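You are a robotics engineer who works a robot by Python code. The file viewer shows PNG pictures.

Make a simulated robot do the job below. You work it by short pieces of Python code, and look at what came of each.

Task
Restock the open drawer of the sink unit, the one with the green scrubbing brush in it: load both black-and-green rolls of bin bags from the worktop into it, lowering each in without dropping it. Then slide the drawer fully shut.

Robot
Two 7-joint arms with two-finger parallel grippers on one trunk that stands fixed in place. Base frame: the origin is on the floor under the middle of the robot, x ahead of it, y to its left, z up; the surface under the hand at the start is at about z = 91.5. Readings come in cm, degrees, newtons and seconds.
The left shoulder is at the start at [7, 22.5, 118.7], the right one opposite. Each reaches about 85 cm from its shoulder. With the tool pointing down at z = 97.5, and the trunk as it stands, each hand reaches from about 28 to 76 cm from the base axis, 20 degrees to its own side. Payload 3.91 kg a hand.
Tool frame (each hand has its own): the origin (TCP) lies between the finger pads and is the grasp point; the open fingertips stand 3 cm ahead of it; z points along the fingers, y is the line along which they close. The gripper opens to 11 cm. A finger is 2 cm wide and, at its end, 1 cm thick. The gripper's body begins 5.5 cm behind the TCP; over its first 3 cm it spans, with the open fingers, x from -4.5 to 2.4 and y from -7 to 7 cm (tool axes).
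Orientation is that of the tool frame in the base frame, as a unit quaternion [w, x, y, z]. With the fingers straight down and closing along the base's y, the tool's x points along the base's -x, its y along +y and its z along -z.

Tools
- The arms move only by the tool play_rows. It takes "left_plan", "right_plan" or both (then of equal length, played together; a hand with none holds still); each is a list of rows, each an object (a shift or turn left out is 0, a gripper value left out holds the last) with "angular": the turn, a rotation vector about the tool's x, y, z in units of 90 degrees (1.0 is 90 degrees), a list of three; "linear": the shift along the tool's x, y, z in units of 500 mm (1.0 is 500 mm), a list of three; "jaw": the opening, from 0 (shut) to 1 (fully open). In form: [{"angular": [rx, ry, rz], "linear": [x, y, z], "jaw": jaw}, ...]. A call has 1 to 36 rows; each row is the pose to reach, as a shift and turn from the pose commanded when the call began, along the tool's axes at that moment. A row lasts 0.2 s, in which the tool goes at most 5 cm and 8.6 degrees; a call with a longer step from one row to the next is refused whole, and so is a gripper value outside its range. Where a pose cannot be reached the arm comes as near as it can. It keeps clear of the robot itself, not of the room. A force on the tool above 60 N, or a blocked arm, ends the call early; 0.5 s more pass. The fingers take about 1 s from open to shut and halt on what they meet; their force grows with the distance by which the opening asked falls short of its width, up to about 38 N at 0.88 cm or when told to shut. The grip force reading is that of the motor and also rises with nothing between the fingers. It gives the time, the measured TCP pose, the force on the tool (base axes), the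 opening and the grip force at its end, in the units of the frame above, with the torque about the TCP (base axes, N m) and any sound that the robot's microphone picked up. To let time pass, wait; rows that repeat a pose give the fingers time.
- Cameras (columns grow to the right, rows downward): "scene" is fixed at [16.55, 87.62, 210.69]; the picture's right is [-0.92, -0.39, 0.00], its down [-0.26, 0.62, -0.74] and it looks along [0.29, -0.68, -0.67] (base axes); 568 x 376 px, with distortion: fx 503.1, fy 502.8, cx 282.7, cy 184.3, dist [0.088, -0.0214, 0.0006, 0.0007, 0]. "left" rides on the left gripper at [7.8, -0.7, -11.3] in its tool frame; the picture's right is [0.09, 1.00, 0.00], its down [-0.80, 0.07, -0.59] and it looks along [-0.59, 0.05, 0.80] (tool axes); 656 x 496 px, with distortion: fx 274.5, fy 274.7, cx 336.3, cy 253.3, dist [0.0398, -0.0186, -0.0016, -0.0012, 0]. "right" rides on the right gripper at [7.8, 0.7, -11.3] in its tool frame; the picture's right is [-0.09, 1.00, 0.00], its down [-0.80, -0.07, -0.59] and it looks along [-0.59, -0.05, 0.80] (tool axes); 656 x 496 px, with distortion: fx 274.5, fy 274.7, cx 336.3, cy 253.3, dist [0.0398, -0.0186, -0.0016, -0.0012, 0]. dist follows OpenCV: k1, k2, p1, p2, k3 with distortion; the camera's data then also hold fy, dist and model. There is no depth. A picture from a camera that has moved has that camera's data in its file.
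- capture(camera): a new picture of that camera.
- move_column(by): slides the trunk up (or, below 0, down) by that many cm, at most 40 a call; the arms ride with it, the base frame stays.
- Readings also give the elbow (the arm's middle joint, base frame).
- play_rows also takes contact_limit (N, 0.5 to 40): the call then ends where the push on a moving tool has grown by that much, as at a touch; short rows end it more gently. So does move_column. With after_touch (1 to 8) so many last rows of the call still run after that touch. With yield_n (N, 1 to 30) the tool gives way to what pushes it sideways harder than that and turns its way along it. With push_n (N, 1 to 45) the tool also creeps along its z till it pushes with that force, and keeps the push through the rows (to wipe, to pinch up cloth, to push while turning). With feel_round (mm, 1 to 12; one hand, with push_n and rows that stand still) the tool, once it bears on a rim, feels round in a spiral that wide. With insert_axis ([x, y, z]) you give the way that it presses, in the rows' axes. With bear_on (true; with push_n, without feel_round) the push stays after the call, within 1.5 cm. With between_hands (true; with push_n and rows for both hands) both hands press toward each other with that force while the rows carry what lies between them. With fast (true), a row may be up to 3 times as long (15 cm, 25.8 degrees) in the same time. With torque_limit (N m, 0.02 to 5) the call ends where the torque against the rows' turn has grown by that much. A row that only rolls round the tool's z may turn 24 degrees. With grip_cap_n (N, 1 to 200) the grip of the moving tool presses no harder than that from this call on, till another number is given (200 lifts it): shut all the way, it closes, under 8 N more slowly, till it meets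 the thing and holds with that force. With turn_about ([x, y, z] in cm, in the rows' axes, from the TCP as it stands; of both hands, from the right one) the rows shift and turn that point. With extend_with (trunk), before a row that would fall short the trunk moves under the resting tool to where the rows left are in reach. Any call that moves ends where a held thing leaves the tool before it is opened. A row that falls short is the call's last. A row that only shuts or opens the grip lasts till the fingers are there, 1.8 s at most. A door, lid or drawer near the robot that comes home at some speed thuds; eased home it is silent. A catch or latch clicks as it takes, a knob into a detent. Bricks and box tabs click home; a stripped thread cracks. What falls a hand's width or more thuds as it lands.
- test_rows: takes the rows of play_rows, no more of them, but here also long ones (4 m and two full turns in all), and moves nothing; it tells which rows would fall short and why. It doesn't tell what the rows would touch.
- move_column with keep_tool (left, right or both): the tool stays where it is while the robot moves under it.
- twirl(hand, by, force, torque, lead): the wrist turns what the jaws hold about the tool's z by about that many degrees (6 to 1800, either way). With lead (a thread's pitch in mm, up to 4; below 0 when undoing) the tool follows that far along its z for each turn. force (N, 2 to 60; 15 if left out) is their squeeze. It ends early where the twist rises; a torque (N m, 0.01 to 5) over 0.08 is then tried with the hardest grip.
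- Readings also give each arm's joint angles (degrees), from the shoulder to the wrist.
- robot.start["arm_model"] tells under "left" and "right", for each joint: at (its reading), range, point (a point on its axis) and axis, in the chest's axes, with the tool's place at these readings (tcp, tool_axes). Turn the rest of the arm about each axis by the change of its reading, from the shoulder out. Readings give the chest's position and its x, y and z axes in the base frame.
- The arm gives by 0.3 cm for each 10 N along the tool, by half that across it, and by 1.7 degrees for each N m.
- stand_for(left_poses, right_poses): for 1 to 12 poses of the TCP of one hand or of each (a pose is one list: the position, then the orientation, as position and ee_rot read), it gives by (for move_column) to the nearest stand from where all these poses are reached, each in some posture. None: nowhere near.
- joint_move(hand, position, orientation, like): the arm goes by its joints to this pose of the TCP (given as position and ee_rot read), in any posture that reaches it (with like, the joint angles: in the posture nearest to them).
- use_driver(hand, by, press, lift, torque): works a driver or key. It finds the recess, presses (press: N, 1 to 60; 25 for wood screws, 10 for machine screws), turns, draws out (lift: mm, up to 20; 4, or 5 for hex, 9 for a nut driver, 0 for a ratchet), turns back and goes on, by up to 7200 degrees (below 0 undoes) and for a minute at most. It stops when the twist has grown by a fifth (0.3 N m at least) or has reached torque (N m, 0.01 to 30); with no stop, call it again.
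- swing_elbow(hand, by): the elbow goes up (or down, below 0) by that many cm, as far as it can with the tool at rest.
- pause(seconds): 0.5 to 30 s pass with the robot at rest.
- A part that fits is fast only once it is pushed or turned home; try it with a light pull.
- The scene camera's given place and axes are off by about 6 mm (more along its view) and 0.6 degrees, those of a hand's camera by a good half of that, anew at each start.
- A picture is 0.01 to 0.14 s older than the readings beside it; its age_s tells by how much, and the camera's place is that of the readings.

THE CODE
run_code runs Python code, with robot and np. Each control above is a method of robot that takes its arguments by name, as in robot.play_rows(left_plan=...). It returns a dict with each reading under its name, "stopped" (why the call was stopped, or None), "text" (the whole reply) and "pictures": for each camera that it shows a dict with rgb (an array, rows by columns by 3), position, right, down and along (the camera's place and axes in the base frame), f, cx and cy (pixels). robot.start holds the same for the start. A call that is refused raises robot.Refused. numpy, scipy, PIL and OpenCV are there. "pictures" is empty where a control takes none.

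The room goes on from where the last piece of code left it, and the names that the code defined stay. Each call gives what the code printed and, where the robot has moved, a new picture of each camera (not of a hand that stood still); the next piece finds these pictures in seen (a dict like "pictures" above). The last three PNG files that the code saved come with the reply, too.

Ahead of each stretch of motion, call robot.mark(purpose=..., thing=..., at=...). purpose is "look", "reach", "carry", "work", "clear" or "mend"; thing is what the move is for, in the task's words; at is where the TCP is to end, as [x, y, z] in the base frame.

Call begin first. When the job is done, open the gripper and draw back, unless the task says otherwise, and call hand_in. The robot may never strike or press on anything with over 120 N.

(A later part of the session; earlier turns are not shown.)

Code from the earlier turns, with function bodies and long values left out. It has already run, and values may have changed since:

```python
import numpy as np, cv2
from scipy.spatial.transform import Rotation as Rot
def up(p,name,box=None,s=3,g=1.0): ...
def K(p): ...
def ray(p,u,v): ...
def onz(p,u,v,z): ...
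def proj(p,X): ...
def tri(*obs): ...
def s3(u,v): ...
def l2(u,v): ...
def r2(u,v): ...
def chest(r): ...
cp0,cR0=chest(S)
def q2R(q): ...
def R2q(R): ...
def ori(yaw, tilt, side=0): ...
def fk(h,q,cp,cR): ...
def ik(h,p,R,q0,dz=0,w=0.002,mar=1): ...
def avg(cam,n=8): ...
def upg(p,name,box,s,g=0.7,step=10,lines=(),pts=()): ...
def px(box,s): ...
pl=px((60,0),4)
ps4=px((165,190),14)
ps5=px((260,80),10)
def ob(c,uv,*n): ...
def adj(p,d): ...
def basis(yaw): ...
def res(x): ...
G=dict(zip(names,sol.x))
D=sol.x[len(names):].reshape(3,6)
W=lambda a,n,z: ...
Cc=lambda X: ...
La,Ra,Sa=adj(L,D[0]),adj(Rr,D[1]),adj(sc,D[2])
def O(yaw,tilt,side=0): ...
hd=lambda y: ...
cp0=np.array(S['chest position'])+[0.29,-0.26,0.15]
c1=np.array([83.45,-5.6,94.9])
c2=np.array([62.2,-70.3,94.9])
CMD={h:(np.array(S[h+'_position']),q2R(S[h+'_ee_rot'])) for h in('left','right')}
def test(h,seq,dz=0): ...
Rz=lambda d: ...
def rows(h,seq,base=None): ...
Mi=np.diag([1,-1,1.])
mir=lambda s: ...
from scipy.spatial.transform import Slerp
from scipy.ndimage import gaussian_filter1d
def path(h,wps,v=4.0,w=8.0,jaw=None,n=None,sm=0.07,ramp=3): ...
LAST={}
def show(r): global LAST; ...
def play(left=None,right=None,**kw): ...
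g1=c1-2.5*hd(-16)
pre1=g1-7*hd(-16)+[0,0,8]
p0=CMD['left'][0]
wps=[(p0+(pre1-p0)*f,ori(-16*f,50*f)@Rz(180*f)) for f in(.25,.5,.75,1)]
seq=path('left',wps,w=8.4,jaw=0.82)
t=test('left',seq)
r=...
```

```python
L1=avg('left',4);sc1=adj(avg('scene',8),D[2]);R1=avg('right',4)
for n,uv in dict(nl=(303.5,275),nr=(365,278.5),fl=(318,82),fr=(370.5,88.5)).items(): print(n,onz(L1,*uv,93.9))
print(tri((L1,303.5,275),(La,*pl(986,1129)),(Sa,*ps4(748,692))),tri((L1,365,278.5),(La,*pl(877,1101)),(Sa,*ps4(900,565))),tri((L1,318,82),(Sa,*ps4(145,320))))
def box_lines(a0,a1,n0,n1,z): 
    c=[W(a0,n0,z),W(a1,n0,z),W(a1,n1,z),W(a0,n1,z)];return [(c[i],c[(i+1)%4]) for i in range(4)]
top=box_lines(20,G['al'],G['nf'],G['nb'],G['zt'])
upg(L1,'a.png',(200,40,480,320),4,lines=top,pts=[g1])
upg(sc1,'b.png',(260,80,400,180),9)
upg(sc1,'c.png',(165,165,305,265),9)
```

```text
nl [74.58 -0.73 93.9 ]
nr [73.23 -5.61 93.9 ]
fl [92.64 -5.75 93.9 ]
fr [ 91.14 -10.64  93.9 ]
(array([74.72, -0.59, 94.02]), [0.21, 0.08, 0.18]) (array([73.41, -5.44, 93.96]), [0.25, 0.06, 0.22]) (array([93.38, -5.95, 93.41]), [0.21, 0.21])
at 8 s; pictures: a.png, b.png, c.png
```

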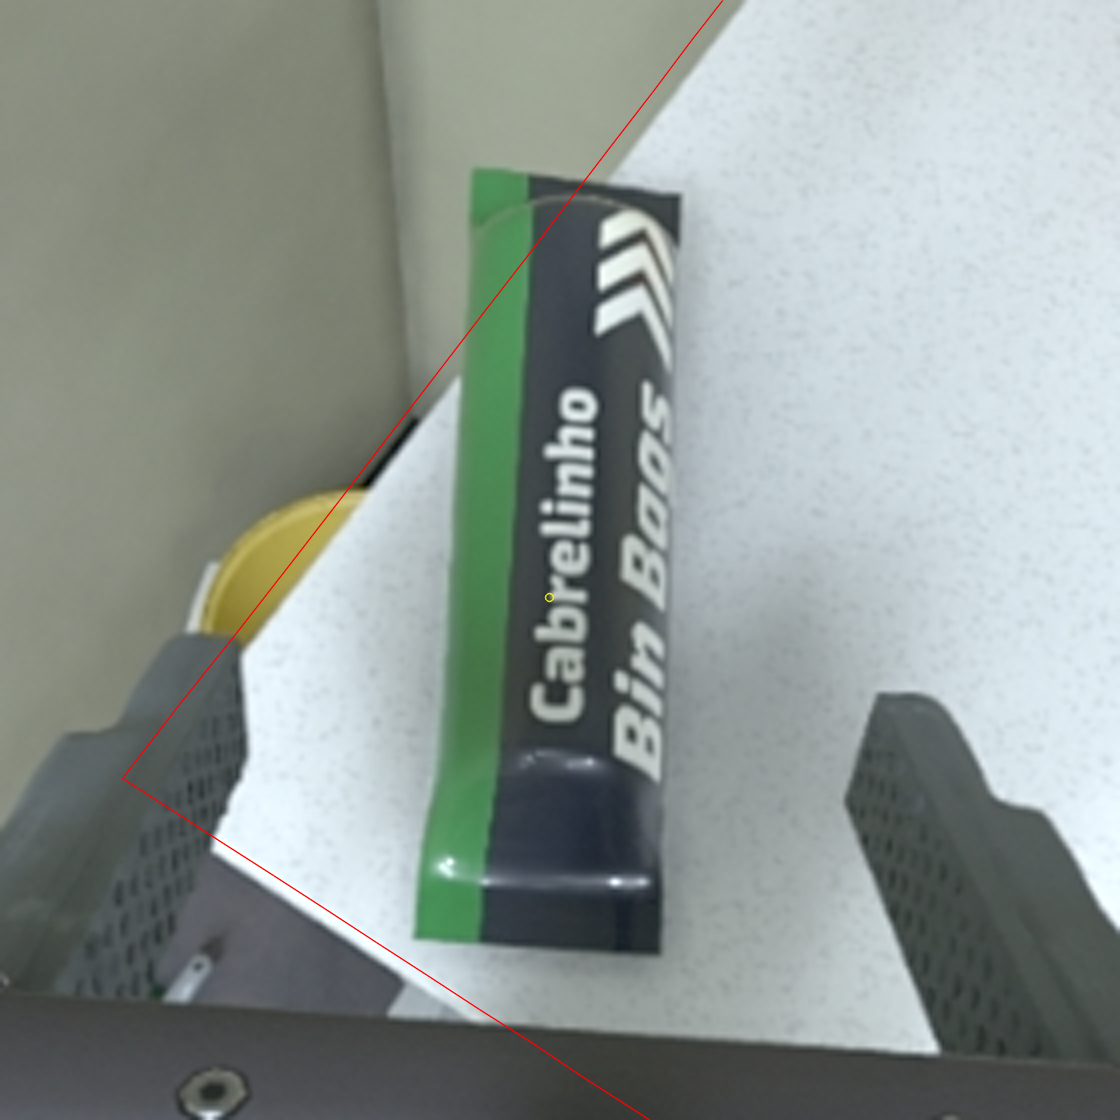

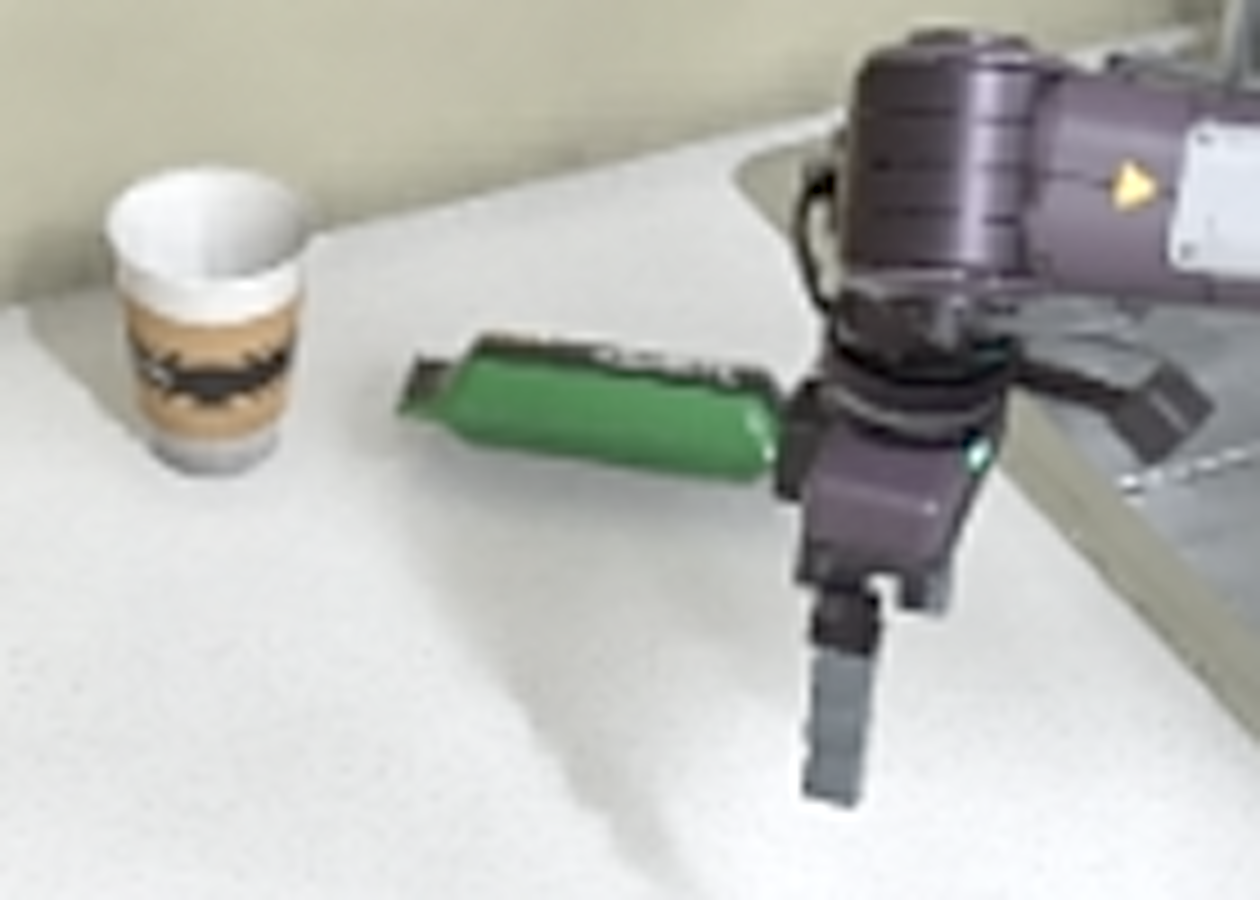

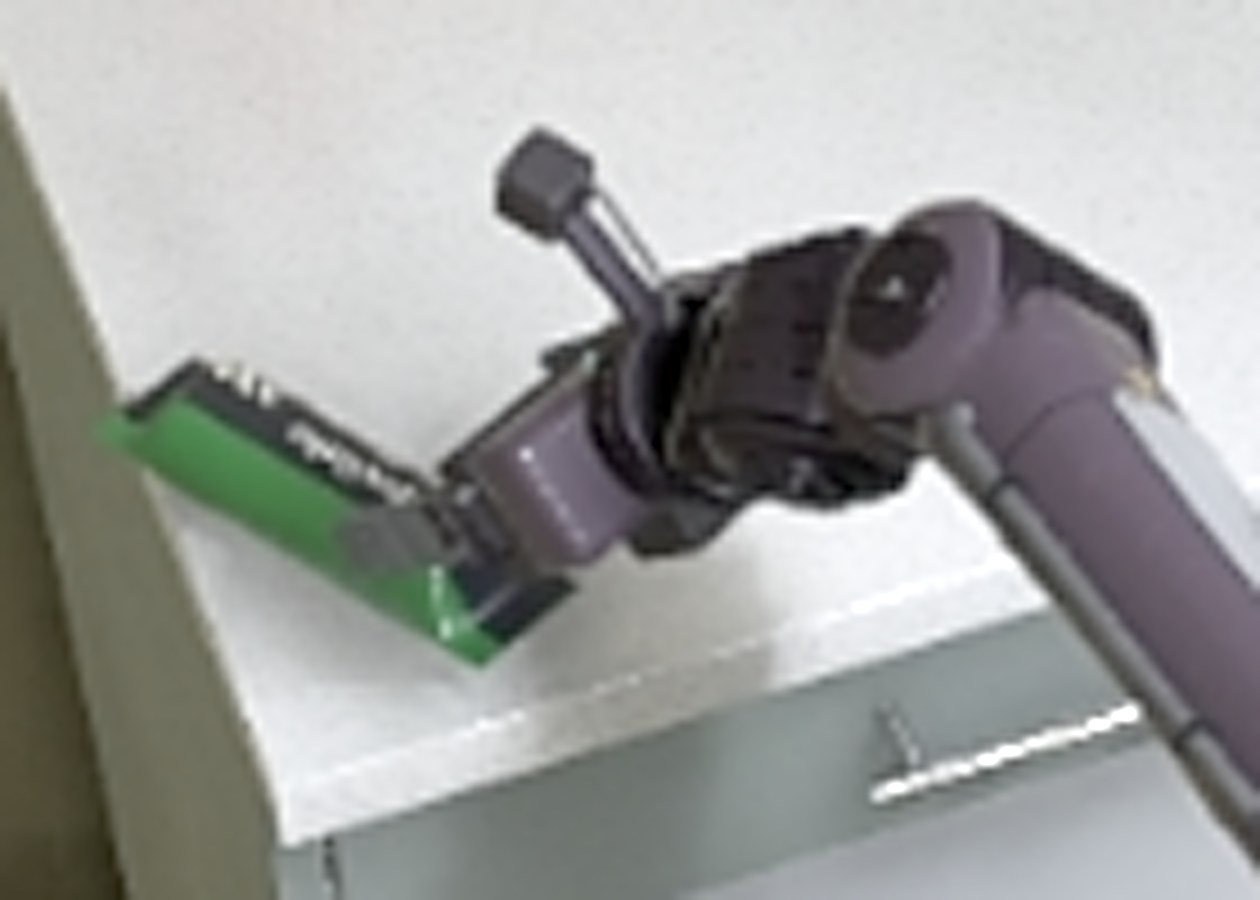

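```python
c1=np.array([83.1,-5.7,94.75]);y1=-15.6
g1=c1-2.0*hd(y1)
seq=path('left',[(g1,O(y1,50))],v=2.2,jaw=0.72)
t=test('left',seq);print(len(seq),t)
if 'every row' in t:
    robot.mark(purpose='reach',thing='roll of bin bags at the left end of the worktop',at=[float(x) for x in g1])
    r=play(left=seq)
    if not r['stopped'] and np.linalg.norm(r['left_ft_force'])<4 and np.linalg.norm(np.array(r['left_position'])-g1)<0.9:
        r=play(left=[(*CMD['left'],0.0)],grip_cap_n=25)
```

```text
8 every row is in reach
t 11.0 stopped None
left [81.06, -5.11, 94.84] cab [53.83 60.82 94.84] err [-0.11  0.05  0.09] [-0.01  0.08 -0.39] F [-0.4, -0.2, -0.5] T [0.03, 0.01, 0.01] open 7.87 0.0 
   q [102.5, -13.5, -128.3, 25.5, -36.0, 13.0, -44.9] elbow cab [ 34.78  14.78 111.97]
right [43.36, -42.07, 107.62] cab [  1.03  60.41 107.62] err [0.01 0.01 0.01] [0. 0. 0.] F [-0.8, 0.3, -1.4] T [-0.01, 0.03, 0.0] open 11.0 0.0 
   q [-9.3, 145.2, 10.9, 90.5, -83.7, 54.0, 104.3] elbow cab [-18.59  37.16 131.05]
["left joints allow a turn about the tool's z of: [140.0, -350.0]", 'trunk travel left (down, up): [-56.2, 37.8]', 'chest position: [0.49, -0.18, 107.21]', 'chest axes: [[1.0, 0.0, -0.0045], [0.0, 1.0, 0.0018], [0.0045, -0.0018, 1.0]]']
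t 12.6 stopped None
left [81.05, -4.92, 94.84] cab [53.95 60.68 94.84] err [-0.12  0.24  0.09] [ 0.01 -0.18  0.01] F [1.7, -0.4, 1.7] T [0.05, 0.02, 0.0] open 4.99 22.7 
   q [102.8, -13.2, -128.0, 26.4, -36.3, 12.0, -44.6] elbow cab [ 35.05  14.96 111.96]
right [43.35, -42.09, 107.62] cab [  1.01  60.41 107.62] err [ 0.   -0.01  0.01] [0. 0. 0.] F [0.8, -1.0, 0.3] T [0.01, 0.0, 0.0] open 11.0 0.0 
   q [-9.3, 145.2, 10.8, 90.5, -83.7, 54.0, 104.3] elbow cab [-18.59  37.16 131.05]
["left joints allow a turn about the tool's z of: [140.0, -350.0]", 'trunk travel left (down, up): [-56.2, 37.8]', 'chest position: [0.48, -0.19, 107.22]', 'chest axes: [[1.0, 0.0, -0.0044], [0.0, 1.0, 0.0019], [0.0044, -0.0019, 1.0]]']
at 13 s; pictures: scene, left
```

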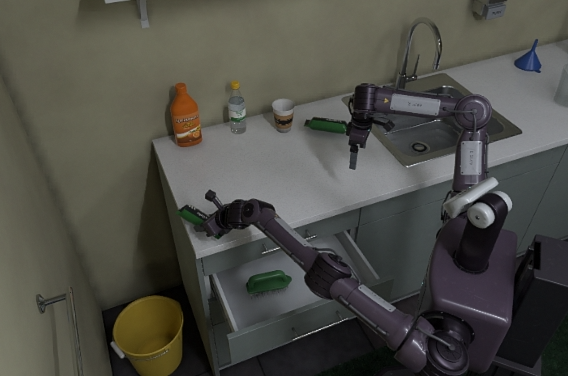

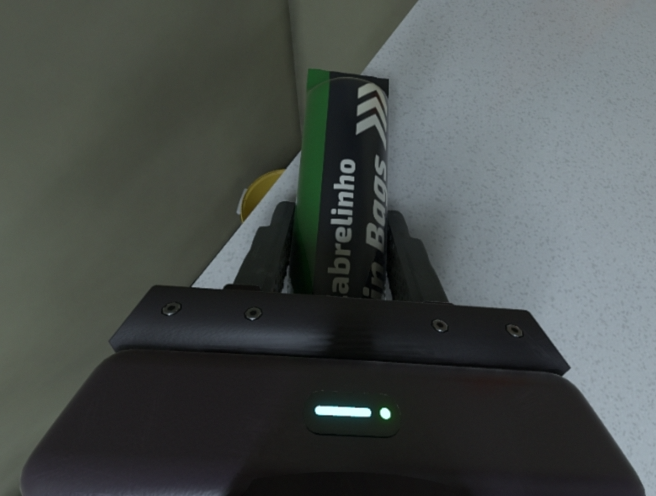

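```python
def boxes(s=0):
    return dict(top=(-120,G['al'],G['nf'],115,G['zb'],G['zt']),upper=(-120,59,G['nu'],115,G['zu'],G['zb']),right=(-120,0,G['nu'],115,0,G['zb']),uh=(G['hr'],G['hl'],G['un']-.6,G['nu'],G['uz']-.6,G['uz']+.6),
    panel=(G['pr'],G['pl'],G['no']+s,G['ni']+s,G['zpb'],G['zp']),inner=(G['sr'],G['sl'],G['ni']+s,G['nii']+s,60,G['zs']),sr=(G['sro'],G['sr'],G['ni']+s,90,60,G['zs']),sl=(G['sl'],G['slo'],G['ni']+s,90,60,G['zs']),
    h=(G['hr'],G['hl'],G['hn']-.6+s,G['no']+s,G['hz']-.6,G['hz']+.6),brush=(29,45,47.7+s,55+s,62,66.5),brushh=(32,45,50+s,54+s,62,70.5))
def grid(x,y,z,n=5): return np.array(np.meshgrid(np.linspace(*x,n),np.linspace(*y,n),np.linspace(*z,n))).reshape(3,-1).T
def toolpts(op):
    o=op/2
    return dict(fing=np.r_[grid((-1,1),(o,o+1),(0,3)),grid((-1,1),(-o-1,-o),(0,3)),grid((-1,1),(o,o+1.5),(-5.5,0)),grid((-1,1),(-o-1.5,-o),(-5.5,0))],body=np.r_[grid((-2.2,2.6),(-6,6),(-11,-5.5)),grid((-4.5,0),(-2.5,2.5),(-11,-6.5)),grid((-3.5,3.5),(-3.5,3.5),(-15,-11))],cam=grid((6,11),(-2.5,2.5),(-14.5,-10)),wrist=grid((-4,4),(-4,4),(-22,-16)))
def clear(seq,op,held=None,s=0,thr=4):
    tp=toolpts(op);out={}
    if held is not None: tp['roll']=held
    for i,x in enumerate(seq):
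        for k,P in tp.items():
            X=Cc(x[0]+P@x[1].T)
            for b,v in boxes(s).items():
                lo,hi=np.array(v[::2]),np.array(v[1::2]);d=np.linalg.norm(np.maximum(0,np.maximum(lo-X,X-hi)),axis=1).min()
                if d<out.get((k,b),(thr,))[0]: out[k,b]=(round(float(d),1),i)
    return out
def rollpts(c,yaw,p,R):
    X=grid((-9.6,9.6),(-2.5,2.5),(-2.4,2.4),9)@Rz(yaw).T+[c[0],c[1],93.9];return (X-p)@R
held1=rollpts(c1,y1,*CMD['left']);YA=G['yaw']
Lg=seen['left']
wps=[(g1-2*hd(y1)+[0,0,6],O(y1,50)),(W(34,44,100),O(-75,50)),(W(20,43.3,97),O(YA-172,50)),(W(17.7,43.3,90),O(YA-180,50)),(W(17.7,43.3,78),O(YA-180,50))]
seq=path('left',wps,v=3.6,w=7.5,sm=0.05)
print(len(seq),clear(seq[2:],5,held1));t=test('left',seq);print(t)
print(test('left',seq+[(W(17.7,43.3,65),O(YA-180,50))]))
print(clear([(W(17.7,43.3,z),O(YA-180,50)) for z in range(78,65,-2)],7,held1))
q=LAST['left_joint angles']
for x in seq+[(W(17.7,43.3,z),O(YA-180,50)) for z in (74,70,66)]:
    q,e=ik('left',x[0],x[1],q,dz=-12);pts=fk('left',q,cp0+[0,0,-12],cR0)[2]
    print(Cc(x[0]).round(0),q.round(0),round(e,2),Cc(pts[3]).round(0),Cc(pts[4]).round(0))
```

```text
24 {('roll', 'top'): (3.9, 12), ('body', 'top'): (3.6, 17), ('body', 'uh'): (3.0, 21)}
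every row is in reach
every row is in reach
{('fing', 'uh'): (4.0, 1), ('body', 'top'): (3.9, 0), ('body', 'uh'): (3.0, 3), ('roll', 'sr'): (2.3, 3), ('fing', 'inner'): (3.4, 4), ('body', 'panel'): (3.8, 6), ('body', 'inner'): (2.4, 5), ('body', 'brush'): (3.1, 6), ('body', 'brushh'): (3.9, 6), ('wrist', 'brushh'): (3.8, 6)}
[54. 61. 95.] [ 103.  -14. -128.   25.  -37.   13.  -45.] 0.0 [ 35.  16. 112.] [ 42.  43. 111.]
[53. 60. 97.] [ 106.  -11. -126.   32.  -37.   12.  -44.] 0.0 [ 36.  15. 114.] [ 42.  42. 113.]
[52. 59. 99.] [ 112.   -5. -124.   43.  -38.   10.  -44.] 0.0 [ 38.  12. 117.] [ 42.  40. 115.]
[ 50.  57. 100.] [ 117.    3. -122.   57.  -35.    8.  -46.] 0.0 [ 40.   9. 119.] [ 42.  37. 117.]
[ 47.  55. 101.] [ 119.    9. -121.   67.  -32.    9.  -50.] 0.0 [ 42.   6. 121.] [ 42.  35. 117.]
[ 45.  53. 100.] [ 121.   14. -120.   75.  -29.   10.  -53.] 0.0 [ 43.   4. 121.] [ 42.  32. 117.]
[ 43.  51. 100.] [ 122.   18. -120.   82.  -26.   12.  -58.] 0.0 [ 44.   2. 121.] [ 42.  30. 117.]
[ 40.  49. 100.] [ 123.   21. -120.   87.  -23.   15.  -62.] 0.0 [ 45.   0. 122.] [ 42.  28. 116.]
[ 38.  47. 100.] [ 124.   24. -120.   91.  -21.   19.  -66.] 0.0 [ 45.  -1. 122.] [ 42.  27. 116.]
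[ 36.  46. 100.] [ 124.   25. -120.   94.  -19.   23.  -70.] 0.0 [ 46.  -2. 122.] [ 42.  26. 116.]
[ 33.  44. 100.] [ 124.   26. -120.   95.  -17.   27.  -74.] 0.0 [ 46.  -2. 122.] [ 42.  26. 116.]
[31. 44. 99.] [ 123.   25. -120.   94.  -15.   32.  -78.] 0.0 [ 46.  -1. 121.] [ 41.  26. 115.]
[29. 44. 99.] [ 122.   22. -120.   93.  -13.   37.  -81.] 0.0 [ 45.  -0. 121.] [ 41.  27. 115.]
[27. 44. 99.] [ 121.   20. -120.   90.  -11.   42.  -85.] 0.0 [ 45.   1. 121.] [ 40.  29. 114.]
[25. 44. 98.] [ 120.   16. -120.   88.   -9.   47.  -88.] 0.0 [ 44.   3. 121.] [ 39.  30. 113.]
[23. 43. 98.] [ 119.   13. -120.   85.   -8.   52.  -91.] 0.0 [ 43.   5. 120.] [ 38.  32. 113.]
[21. 43. 97.] [ 117.    9. -120.   81.   -6.   57.  -95.] 0.0 [ 42.   7. 120.] [ 37.  33. 112.]
[19. 43. 94.] [ 115.    4. -122.   78.   -4.   61.  -99.] 0.0 [ 41.   9. 119.] [ 35.  35. 109.]
[18. 43. 90.] [ 111.    1. -125.   75.   -3.   61. -102.] 0.0 [ 40.  10. 117.] [ 35.  36. 106.]
[18. 43. 87.] [ 108.   -2. -127.   73.   -1.   61. -105.] 0.0 [ 40.  12. 115.] [ 34.  37. 103.]
[18. 43. 83.] [ 104.   -4. -129.   71.   -1.   59. -107.] 0.0 [ 39.  13. 113.] [34. 37. 99.]
[18. 43. 80.] [ 101.   -5. -131.   69.    0.   59. -109.] 0.0 [ 39.  13. 111.] [34. 37. 97.]
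[18. 43. 79.] [  99.   -6. -133.   67.    0.   58. -110.] 0.0 [ 39.  14. 110.] [34. 37. 95.]
[18. 43. 78.] [  98.   -6. -133.   66.    1.   58. -110.] 0.0 [ 38.  14. 110.] [34. 37. 94.]
[18. 43. 74.] [  93.   -9. -135.   62.    1.   58. -112.] 0.0 [ 38.  14. 107.] [34. 37. 91.]
[18. 43. 70.] [  87.  -11. -138.   56.    2.   58. -114.] 0.0 [ 37.  15. 104.] [34. 38. 87.]
[18. 43. 66.] [  80.  -14. -140.   47.    2.   59. -117.] 0.0 [ 35.  15. 101.] [33. 38. 83.]
at 13 s; pictures: scene
```

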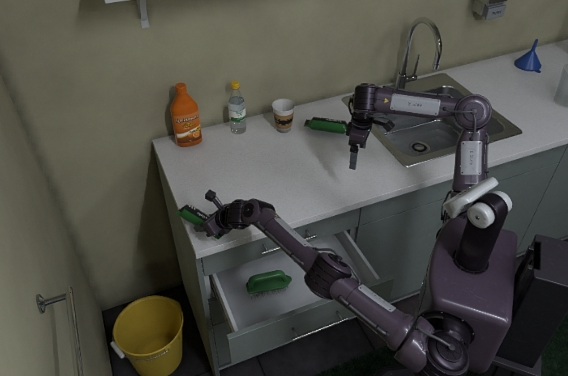

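```python
robot.mark(purpose='carry',thing='first roll of bin bags',at=[float(x) for x in W(17.7,43.3,66)])
r=play(left=seq)
def drawer_lines(s=0):
    return box_lines(G['sr'],G['sl'],G['nii']+s,70,G['zf'])+box_lines(G['sr'],G['sl'],G['nii']+s,70,G['zs'])+box_lines(G['pr'],G['pl'],G['no']+s,G['ni']+s,G['zp'])+[(W(G['pr'],G['nu'],G['zu']),W(G['pl'],G['nu'],G['zu']))]
L2=avg('left',4);upg(L2,'a.png',(0,0,656,400),2,lines=drawer_lines())
upg(avg('scene',6),'b.png',(200,160,420,350),6)
```

```text
t 18.4 stopped None
left [42.9, -18.11, 77.86] cab [17.62 43.11 77.86] err [-0.2   0.08 -0.14] [-0.09  0.04  0.05] F [-0.2, 0.0, -2.3] T [0.03, -0.06, 0.04] open 4.98 22.9 
   q [98.0, -6.1, -132.3, 66.7, -0.6, 57.5, -111.4] elbow cab [ 38.57  13.17 109.42]
right [43.4, -41.95, 107.67] cab [  1.15  60.35 107.67] err [0.05 0.13 0.06] [0. 0. 0.] F [-0.3, -0.3, -0.1] T [0.02, 0.02, 0.02] open 11.0 0.1 
   q [-9.4, 145.2, 10.9, 90.5, -83.7, 54.1, 104.3] elbow cab [-18.59  37.16 131.05]
["left joints allow a turn about the tool's z of: [80.0, -340.0]", 'trunk travel left (down, up): [-56.2, 37.8]', 'chest position: [0.44, -0.21, 107.14]', 'chest axes: [[1.0, 0.0, -0.0044], [0.0, 1.0, 0.0021], [0.0044, -0.0021, 1.0]]']
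at 18 s; pictures: scene, left, a.png, b.png
```

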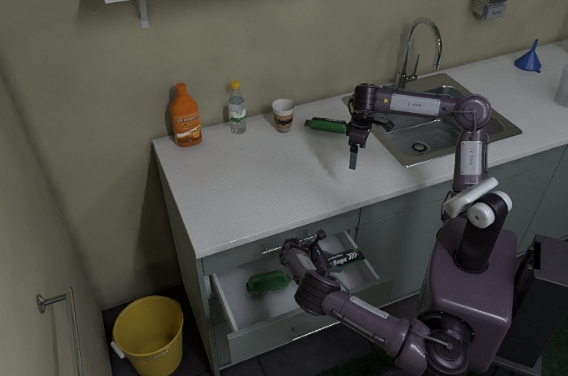

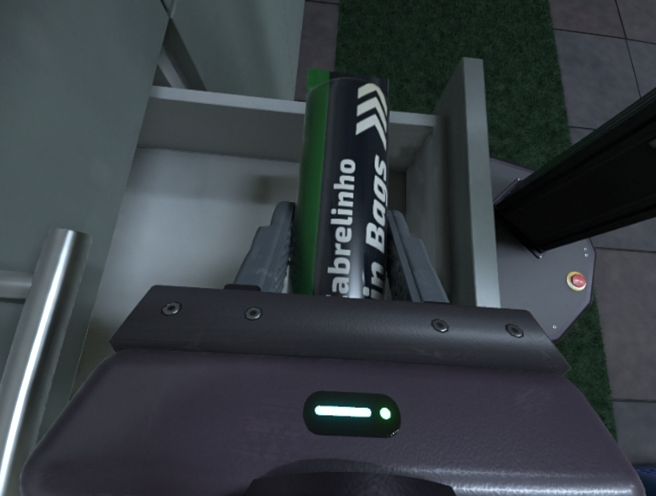

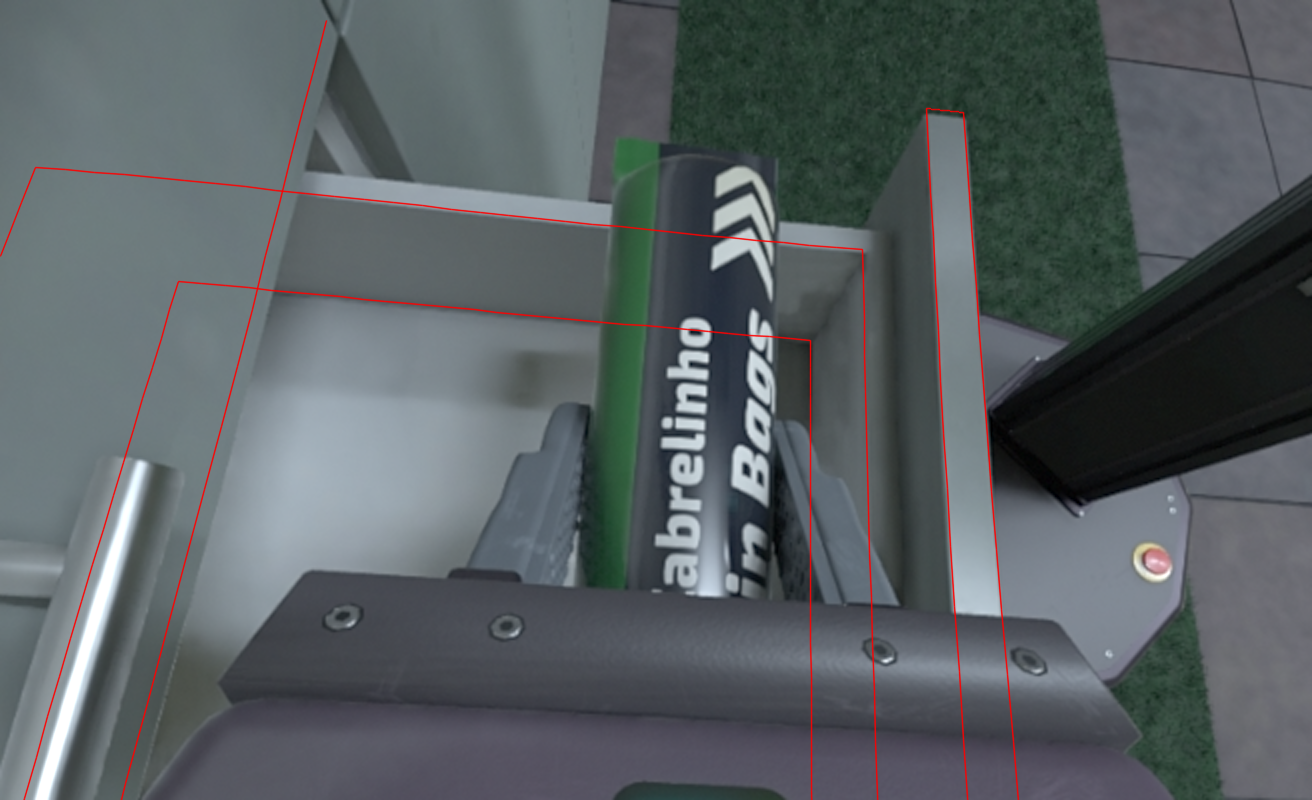

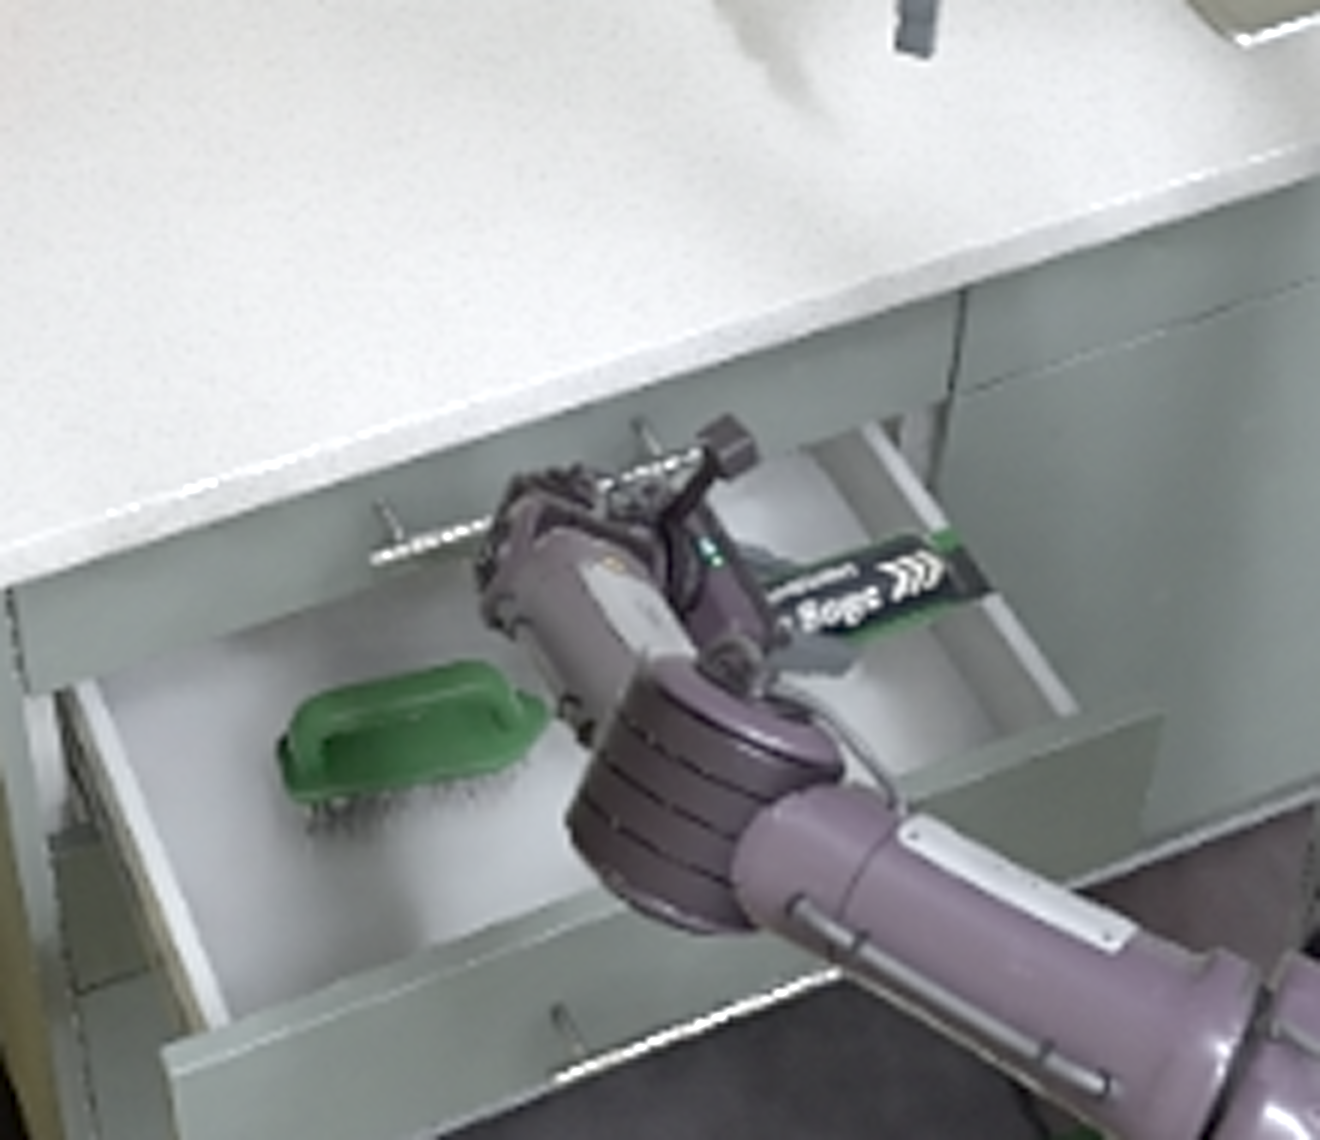

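```python
RL=O(YA-180,50)
r=play(left=path('left',[(W(17.7,43.3,68),RL)],v=2.6,ramp=2))
if not r['stopped']:
    r=play(left=[(W(17.7,43.3,z),RL) for z in np.arange(67.6,64.9,-0.35)],contact_limit=3.5)
```

```text
t 20.1 stopped None
left [42.91, -18.04, 67.98] cab [17.67 43.06 67.98] err [-0.19  0.15 -0.02] [-0.19  0.    0.09] F [-0.4, -0.8, -2.6] T [0.04, -0.05, -0.02] open 4.98 21.9 
   q [83.2, -11.3, -135.2, 52.0, -5.6, 58.1, -122.1] elbow cab [ 36.32  14.14 101.83]
right [43.38, -41.94, 107.69] cab [  1.14  60.33 107.69] err [0.03 0.14 0.08] [0. 0. 0.] F [0.6, 0.3, -0.4] T [0.01, -0.02, -0.01] open 11.0 0.0 
   q [-9.4, 145.2, 10.9, 90.5, -83.7, 54.0, 104.4] elbow cab [-18.59  37.16 131.05]
["left joints allow a turn about the tool's z of: [70.0, -160.0]", 'trunk travel left (down, up): [-56.2, 37.8]', 'chest position: [0.43, -0.21, 107.16]', 'chest axes: [[1.0, 0.0, -0.0043], [0.0, 1.0, 0.0022], [0.0043, -0.0022, 1.0]]']
t 22.1 stopped stopped in row 8 (left hand): the force on the tool changed by as much as was asked; the commanded pose now lies on the row's line, as far along as the tool got
left [42.95, -18.12, 66.02] cab [17.64 43.15 66.02] err [0. 0. 0.] [0. 0. 0.] F [-1.0, -0.2, -1.0] T [-0.03, 0.01, 0.01] open 4.98 22.8 
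   q [79.7, -12.9, -136.7, 47.3, -4.8, 59.2, -122.9] elbow cab [ 34.93  14.52 100.15]
right [43.39, -41.95, 107.67] cab [  1.14  60.34 107.67] err [0.04 0.13 0.06] [0.11 0.   0.  ] F [0.5, -0.7, -0.2] T [-0.01, 0.04, 0.01] open 11.0 0.1 
   q [-9.4, 145.2, 10.9, 90.5, -83.7, 54.0, 104.3] elbow cab [-18.59  37.16 131.05]
["left joints allow a turn about the tool's z of: [60.0, -130.0]", 'trunk travel left (down, up): [-56.2, 37.8]', 'chest position: [0.43, -0.21, 107.15]', 'chest axes: [[1.0, 0.0, -0.0042], [0.0, 1.0, 0.0021], [0.0042, -0.0021, 1.0]]', "stopped in row 8 (left hand): the force on the tool changed by as much as was asked; the commanded pose now lies on the row's line, as far along as the tool got"]
at 22 s; pictures: scene, left
```

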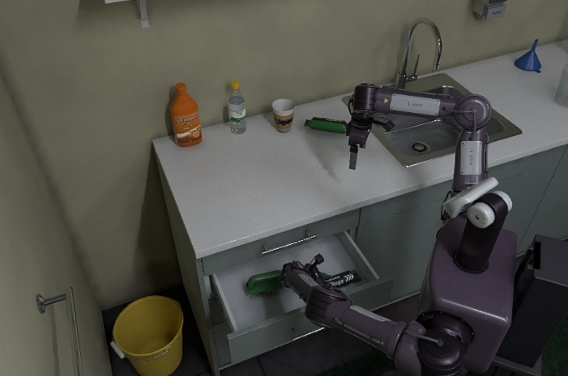

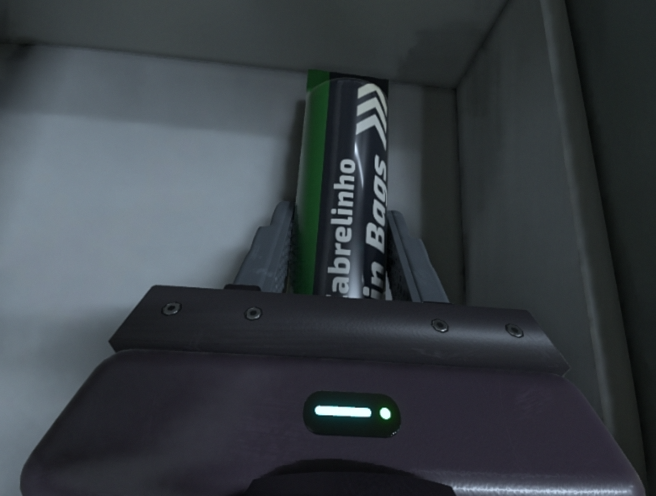

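```python
RP=O(YA-90,62);wait=W(31,25.5,71.4)
seq=path('left',[(W(20,43.2,80),RL),(W(26,34,81),O(YA-140,55)),(W(30,25.5,78),O(YA-100,60)),(wait,RP)],v=3.2,w=7.5,sm=0.05)
seq=[(x[0],x[1],0.64 if i<7 else max(0.0,0.64-0.08*(i-6))) for i,x in enumerate(seq)]
print(len(seq),clear(seq[:10],7),clear(seq[10:],4));t=test('left',seq);print(t)
print(test('left',seq+[(W(31,54.5,71.4),RP)]))
ok=min(v[0] for v in list(clear(seq[:10],7).values())+list(clear(seq[10:],4).values()))>1.3
if 'every row' in t and ok:
    robot.mark(purpose='clear',thing='first roll of bin bags',at=[float(x) for x in wait])
    r=play(left=[(*CMD['left'],0.64)])
    upg(robot.capture(camera='left')['pictures']['left'],'a.png',(0,0,656,400),1)
    if r['left_opening']>6.5: r=play(left=seq)
```

```text
20 {('fing', 'inner'): (3.3, 2), ('body', 'panel'): (3.6, 0), ('body', 'inner'): (2.3, 1), ('body', 'brush'): (3.4, 0), ('body', 'uh'): (3.1, 3)} {('fing', 'panel'): (3.1, 4), ('fing', 'h'): (2.0, 9)}
every row is in reach
every row is in reach
t 22.8 stopped None
left [42.9, -18.15, 66.07] cab [17.59 43.13 66.07] err [-0.05 -0.03  0.05] [0.03 0.06 0.14] F [-0.2, -0.2, 0.9] T [-0.02, -0.02, -0.02] open 6.98 0.1 
   q [79.7, -12.9, -136.7, 47.3, -4.8, 59.3, -122.8] elbow cab [ 34.8   14.62 100.23]
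right [43.37, -41.94, 107.69] cab [  1.13  60.32 107.69] err [0.02 0.14 0.08] [0. 0. 0.] F [0.4, -0.6, 0.6] T [-0.02, -0.02, 0.0] open 11.0 0.1 
   q [-9.4, 145.2, 10.9, 90.5, -83.7, 54.0, 104.4] elbow cab [-18.59  37.16 131.05]
["left joints allow a turn about the tool's z of: [60.0, -130.0]", 'trunk travel left (down, up): [-56.2, 37.8]', 'chest position: [0.41, -0.2, 107.16]', 'chest axes: [[1.0, 0.0, -0.004], [0.0, 1.0, 0.0021], [0.004, -0.0021, 1.0]]']
t 27.3 stopped None
left [40.04, 3.9, 71.63] cab [31.12 25.49 71.63] err [0.08 0.09 0.23] [ 0.15 -0.07  0.09] F [-0.5, -1.2, -0.2] T [0.03, 0.0, 0.02] open 0.0 7.6 
   q [65.2, 54.5, -124.8, 124.1, 28.6, -26.9, -123.9] elbow cab [ 49.19 -16.09  97.95]
right [43.36, -42.0, 107.6] cab [  1.08  60.36 107.6 ] err [ 0.01  0.08 -0.01] [0. 0. 0.] F [0.6, 0.2, 0.1] T [0.01, 0.01, 0.0] open 11.0 0.1 
   q [-9.7, 145.2, 10.8, 90.2, -83.6, 54.0, 104.2] elbow cab [-18.57  36.95 130.8 ]
["left joints allow a turn about the tool's z of: [50.0, -310.0]", 'trunk travel left (down, up): [-56.2, 37.8]', 'chest position: [0.29, -0.1, 107.26]', 'chest axes: [[1.0, 0.0001, -0.0031], [0.0, 1.0, 0.0005], [0.0031, -0.0005, 1.0]]']
at 27 s; pictures: scene, left, a.png
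```

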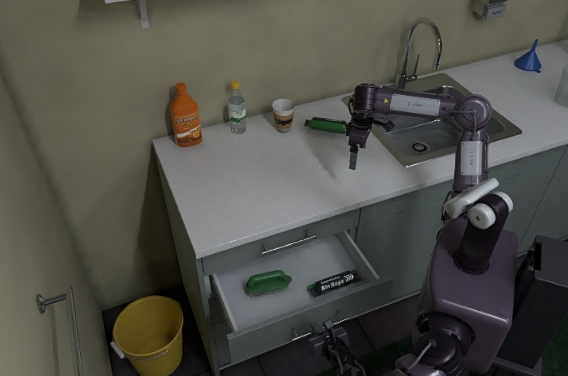

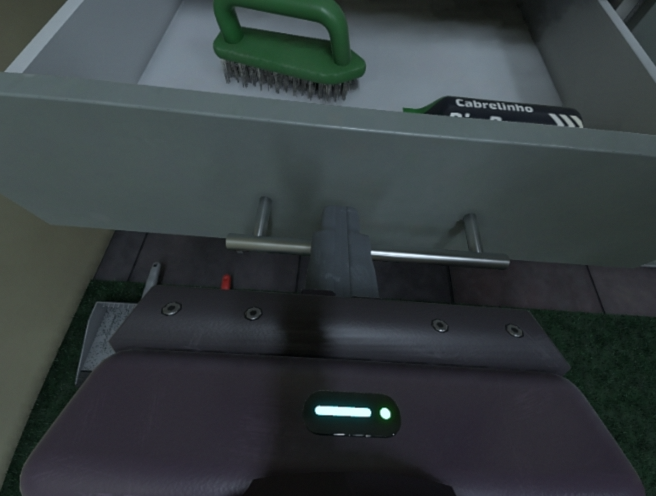

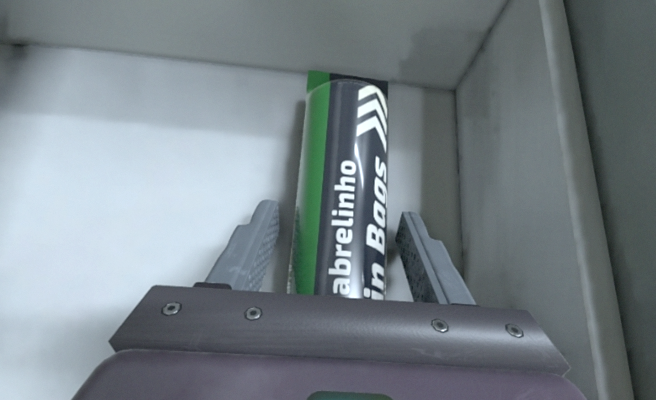

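```python
L3=avg('left',4);sc3=adj(avg('scene',8),D[2])
upg(L3,'a.png',(0,0,656,280),2,lines=drawer_lines()+box_lines(29,45,47.7,55,66.5)+box_lines(32,45,50,54,70.5))
upg(sc3,'b.png',(200,220,400,350),7,lines=box_lines(29,45,47.7,55,66.5)+box_lines(32,45,50,54,70.5))
print('roll1 end',Cc(onz(L3,403,109,65.0)),'brush tip',Cc(tri((L3,365,66),(La,*pl(778,518)))[0]))
print('roll2',tri((R1,60,266),(Sa,*ps5(925,460))),tri((R1,98,259.5),(Sa,*ps5(912,526))))
y2=8;c2=np.array([62.2,-70.3,94.8]);g2=c2-1.8*hd(y2);R2=O(y2,47)
pre2=g2-6*hd(y2)+[0,3,9]
q0=np.array(LAST['right_joint angles']);cpn=cp0+[0,0,-12]
for j3 in(-144,-135,-125,-115):
    q,e=ik('right',pre2,R2,[130,65,j3,45,-50,45,-110],dz=-12,w=np.array([.001,.001,.05,.001,.001,.001,.001]))
    print(q.round(0),round(e,2))
    for f in np.linspace(0,1,7):
        p,T,pts=fk('right',q0+(q-q0)*f,cpn,cR0);print('   ',p.round(0),T[:,2],'elbow',pts[3].round(0))
```

```text
roll1 end [24.65 45.23 65.  ] brush tip [28.95 50.17 65.87]
roll2 (array([ 54.15, -77.07,  91.78]), [0.24, 0.24]) (array([ 53.05, -71.09,  92.69]), [0.09, 0.09])
[ 149.   71. -144.   47.  -61.   36. -114.] 0.0
    [ 43. -42. 108.] [ 0.  0. -1.] elbow [ 14. -40. 131.]
    [ 37. -57. 110.] [ 0.32  0.11 -0.94] elbow [  3. -45. 127.]
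    [ 33. -65. 103.] [ 0.53  0.22 -0.82] elbow [ -1. -49. 118.]
    [ 36. -67.  93.] [ 0.63  0.34 -0.7 ] elbow [  0. -52. 110.]
    [ 44. -64.  89.] [ 0.65  0.4  -0.65] elbow [  6. -53. 107.]
    [ 52. -64.  92.] [ 0.66  0.34 -0.67] elbow [ 12. -52. 109.]
    [ 54. -68. 104.] [ 0.72  0.1  -0.68] elbow [ 14. -51. 115.]
[ 144.   72. -135.   45.  -65.   33. -117.] 0.0
    [ 43. -42. 108.] [ 0.  0. -1.] elbow [ 14. -40. 131.]
    [ 37. -57. 110.] [ 0.32  0.1  -0.94] elbow [  4. -45. 127.]
    [ 33. -66. 104.] [ 0.53  0.2  -0.82] elbow [ -1. -49. 119.]
    [ 35. -68.  95.] [ 0.63  0.3  -0.71] elbow [  0. -52. 111.]
    [ 43. -66.  90.] [ 0.66  0.37 -0.66] elbow [  6. -53. 107.]
    [ 51. -65.  93.] [ 0.67  0.32 -0.67] elbow [ 12. -52. 109.]
    [ 54. -68. 104.] [ 0.72  0.1  -0.68] elbow [ 15. -51. 115.]
[ 138.   72. -125.   43.  -69.   30. -121.] 0.0
    [ 43. -42. 108.] [ 0.  0. -1.] elbow [ 14. -40. 131.]
    [ 38. -57. 111.] [ 0.32  0.09 -0.94] elbow [  4. -45. 127.]
    [ 33. -66. 105.] [ 0.53  0.18 -0.83] elbow [ -1. -49. 119.]
    [ 35. -68.  96.] [ 0.64  0.27 -0.72] elbow [  1. -52. 111.]
    [ 42. -67.  92.] [ 0.67  0.33 -0.67] elbow [  6. -53. 107.]
    [ 50. -66.  94.] [ 0.68  0.29 -0.68] elbow [ 12. -52. 108.]
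    [ 54. -68. 104.] [ 0.72  0.1  -0.68] elbow [ 15. -51. 114.]
[ 132.   73. -115.   41.  -72.   26. -124.] 0.0
    [ 43. -42. 108.] [ 0.  0. -1.] elbow [ 14. -40. 131.]
    [ 38. -56. 111.] [ 0.32  0.08 -0.94] elbow [  4. -45. 127.]
    [ 34. -66. 106.] [ 0.53  0.15 -0.83] elbow [ -0. -49. 120.]
    [ 35. -69.  98.] [ 0.64  0.23 -0.73] elbow [  1. -52. 112.]
    [ 42. -68.  93.] [ 0.67  0.29 -0.68] elbow [  6. -53. 108.]
    [ 50. -67.  95.] [ 0.68  0.27 -0.68] elbow [ 12. -52. 108.]
    [ 54. -68. 104.] [ 0.72  0.1  -0.68] elbow [ 16. -51. 114.]
at 27 s; pictures: a.png, b.png
```

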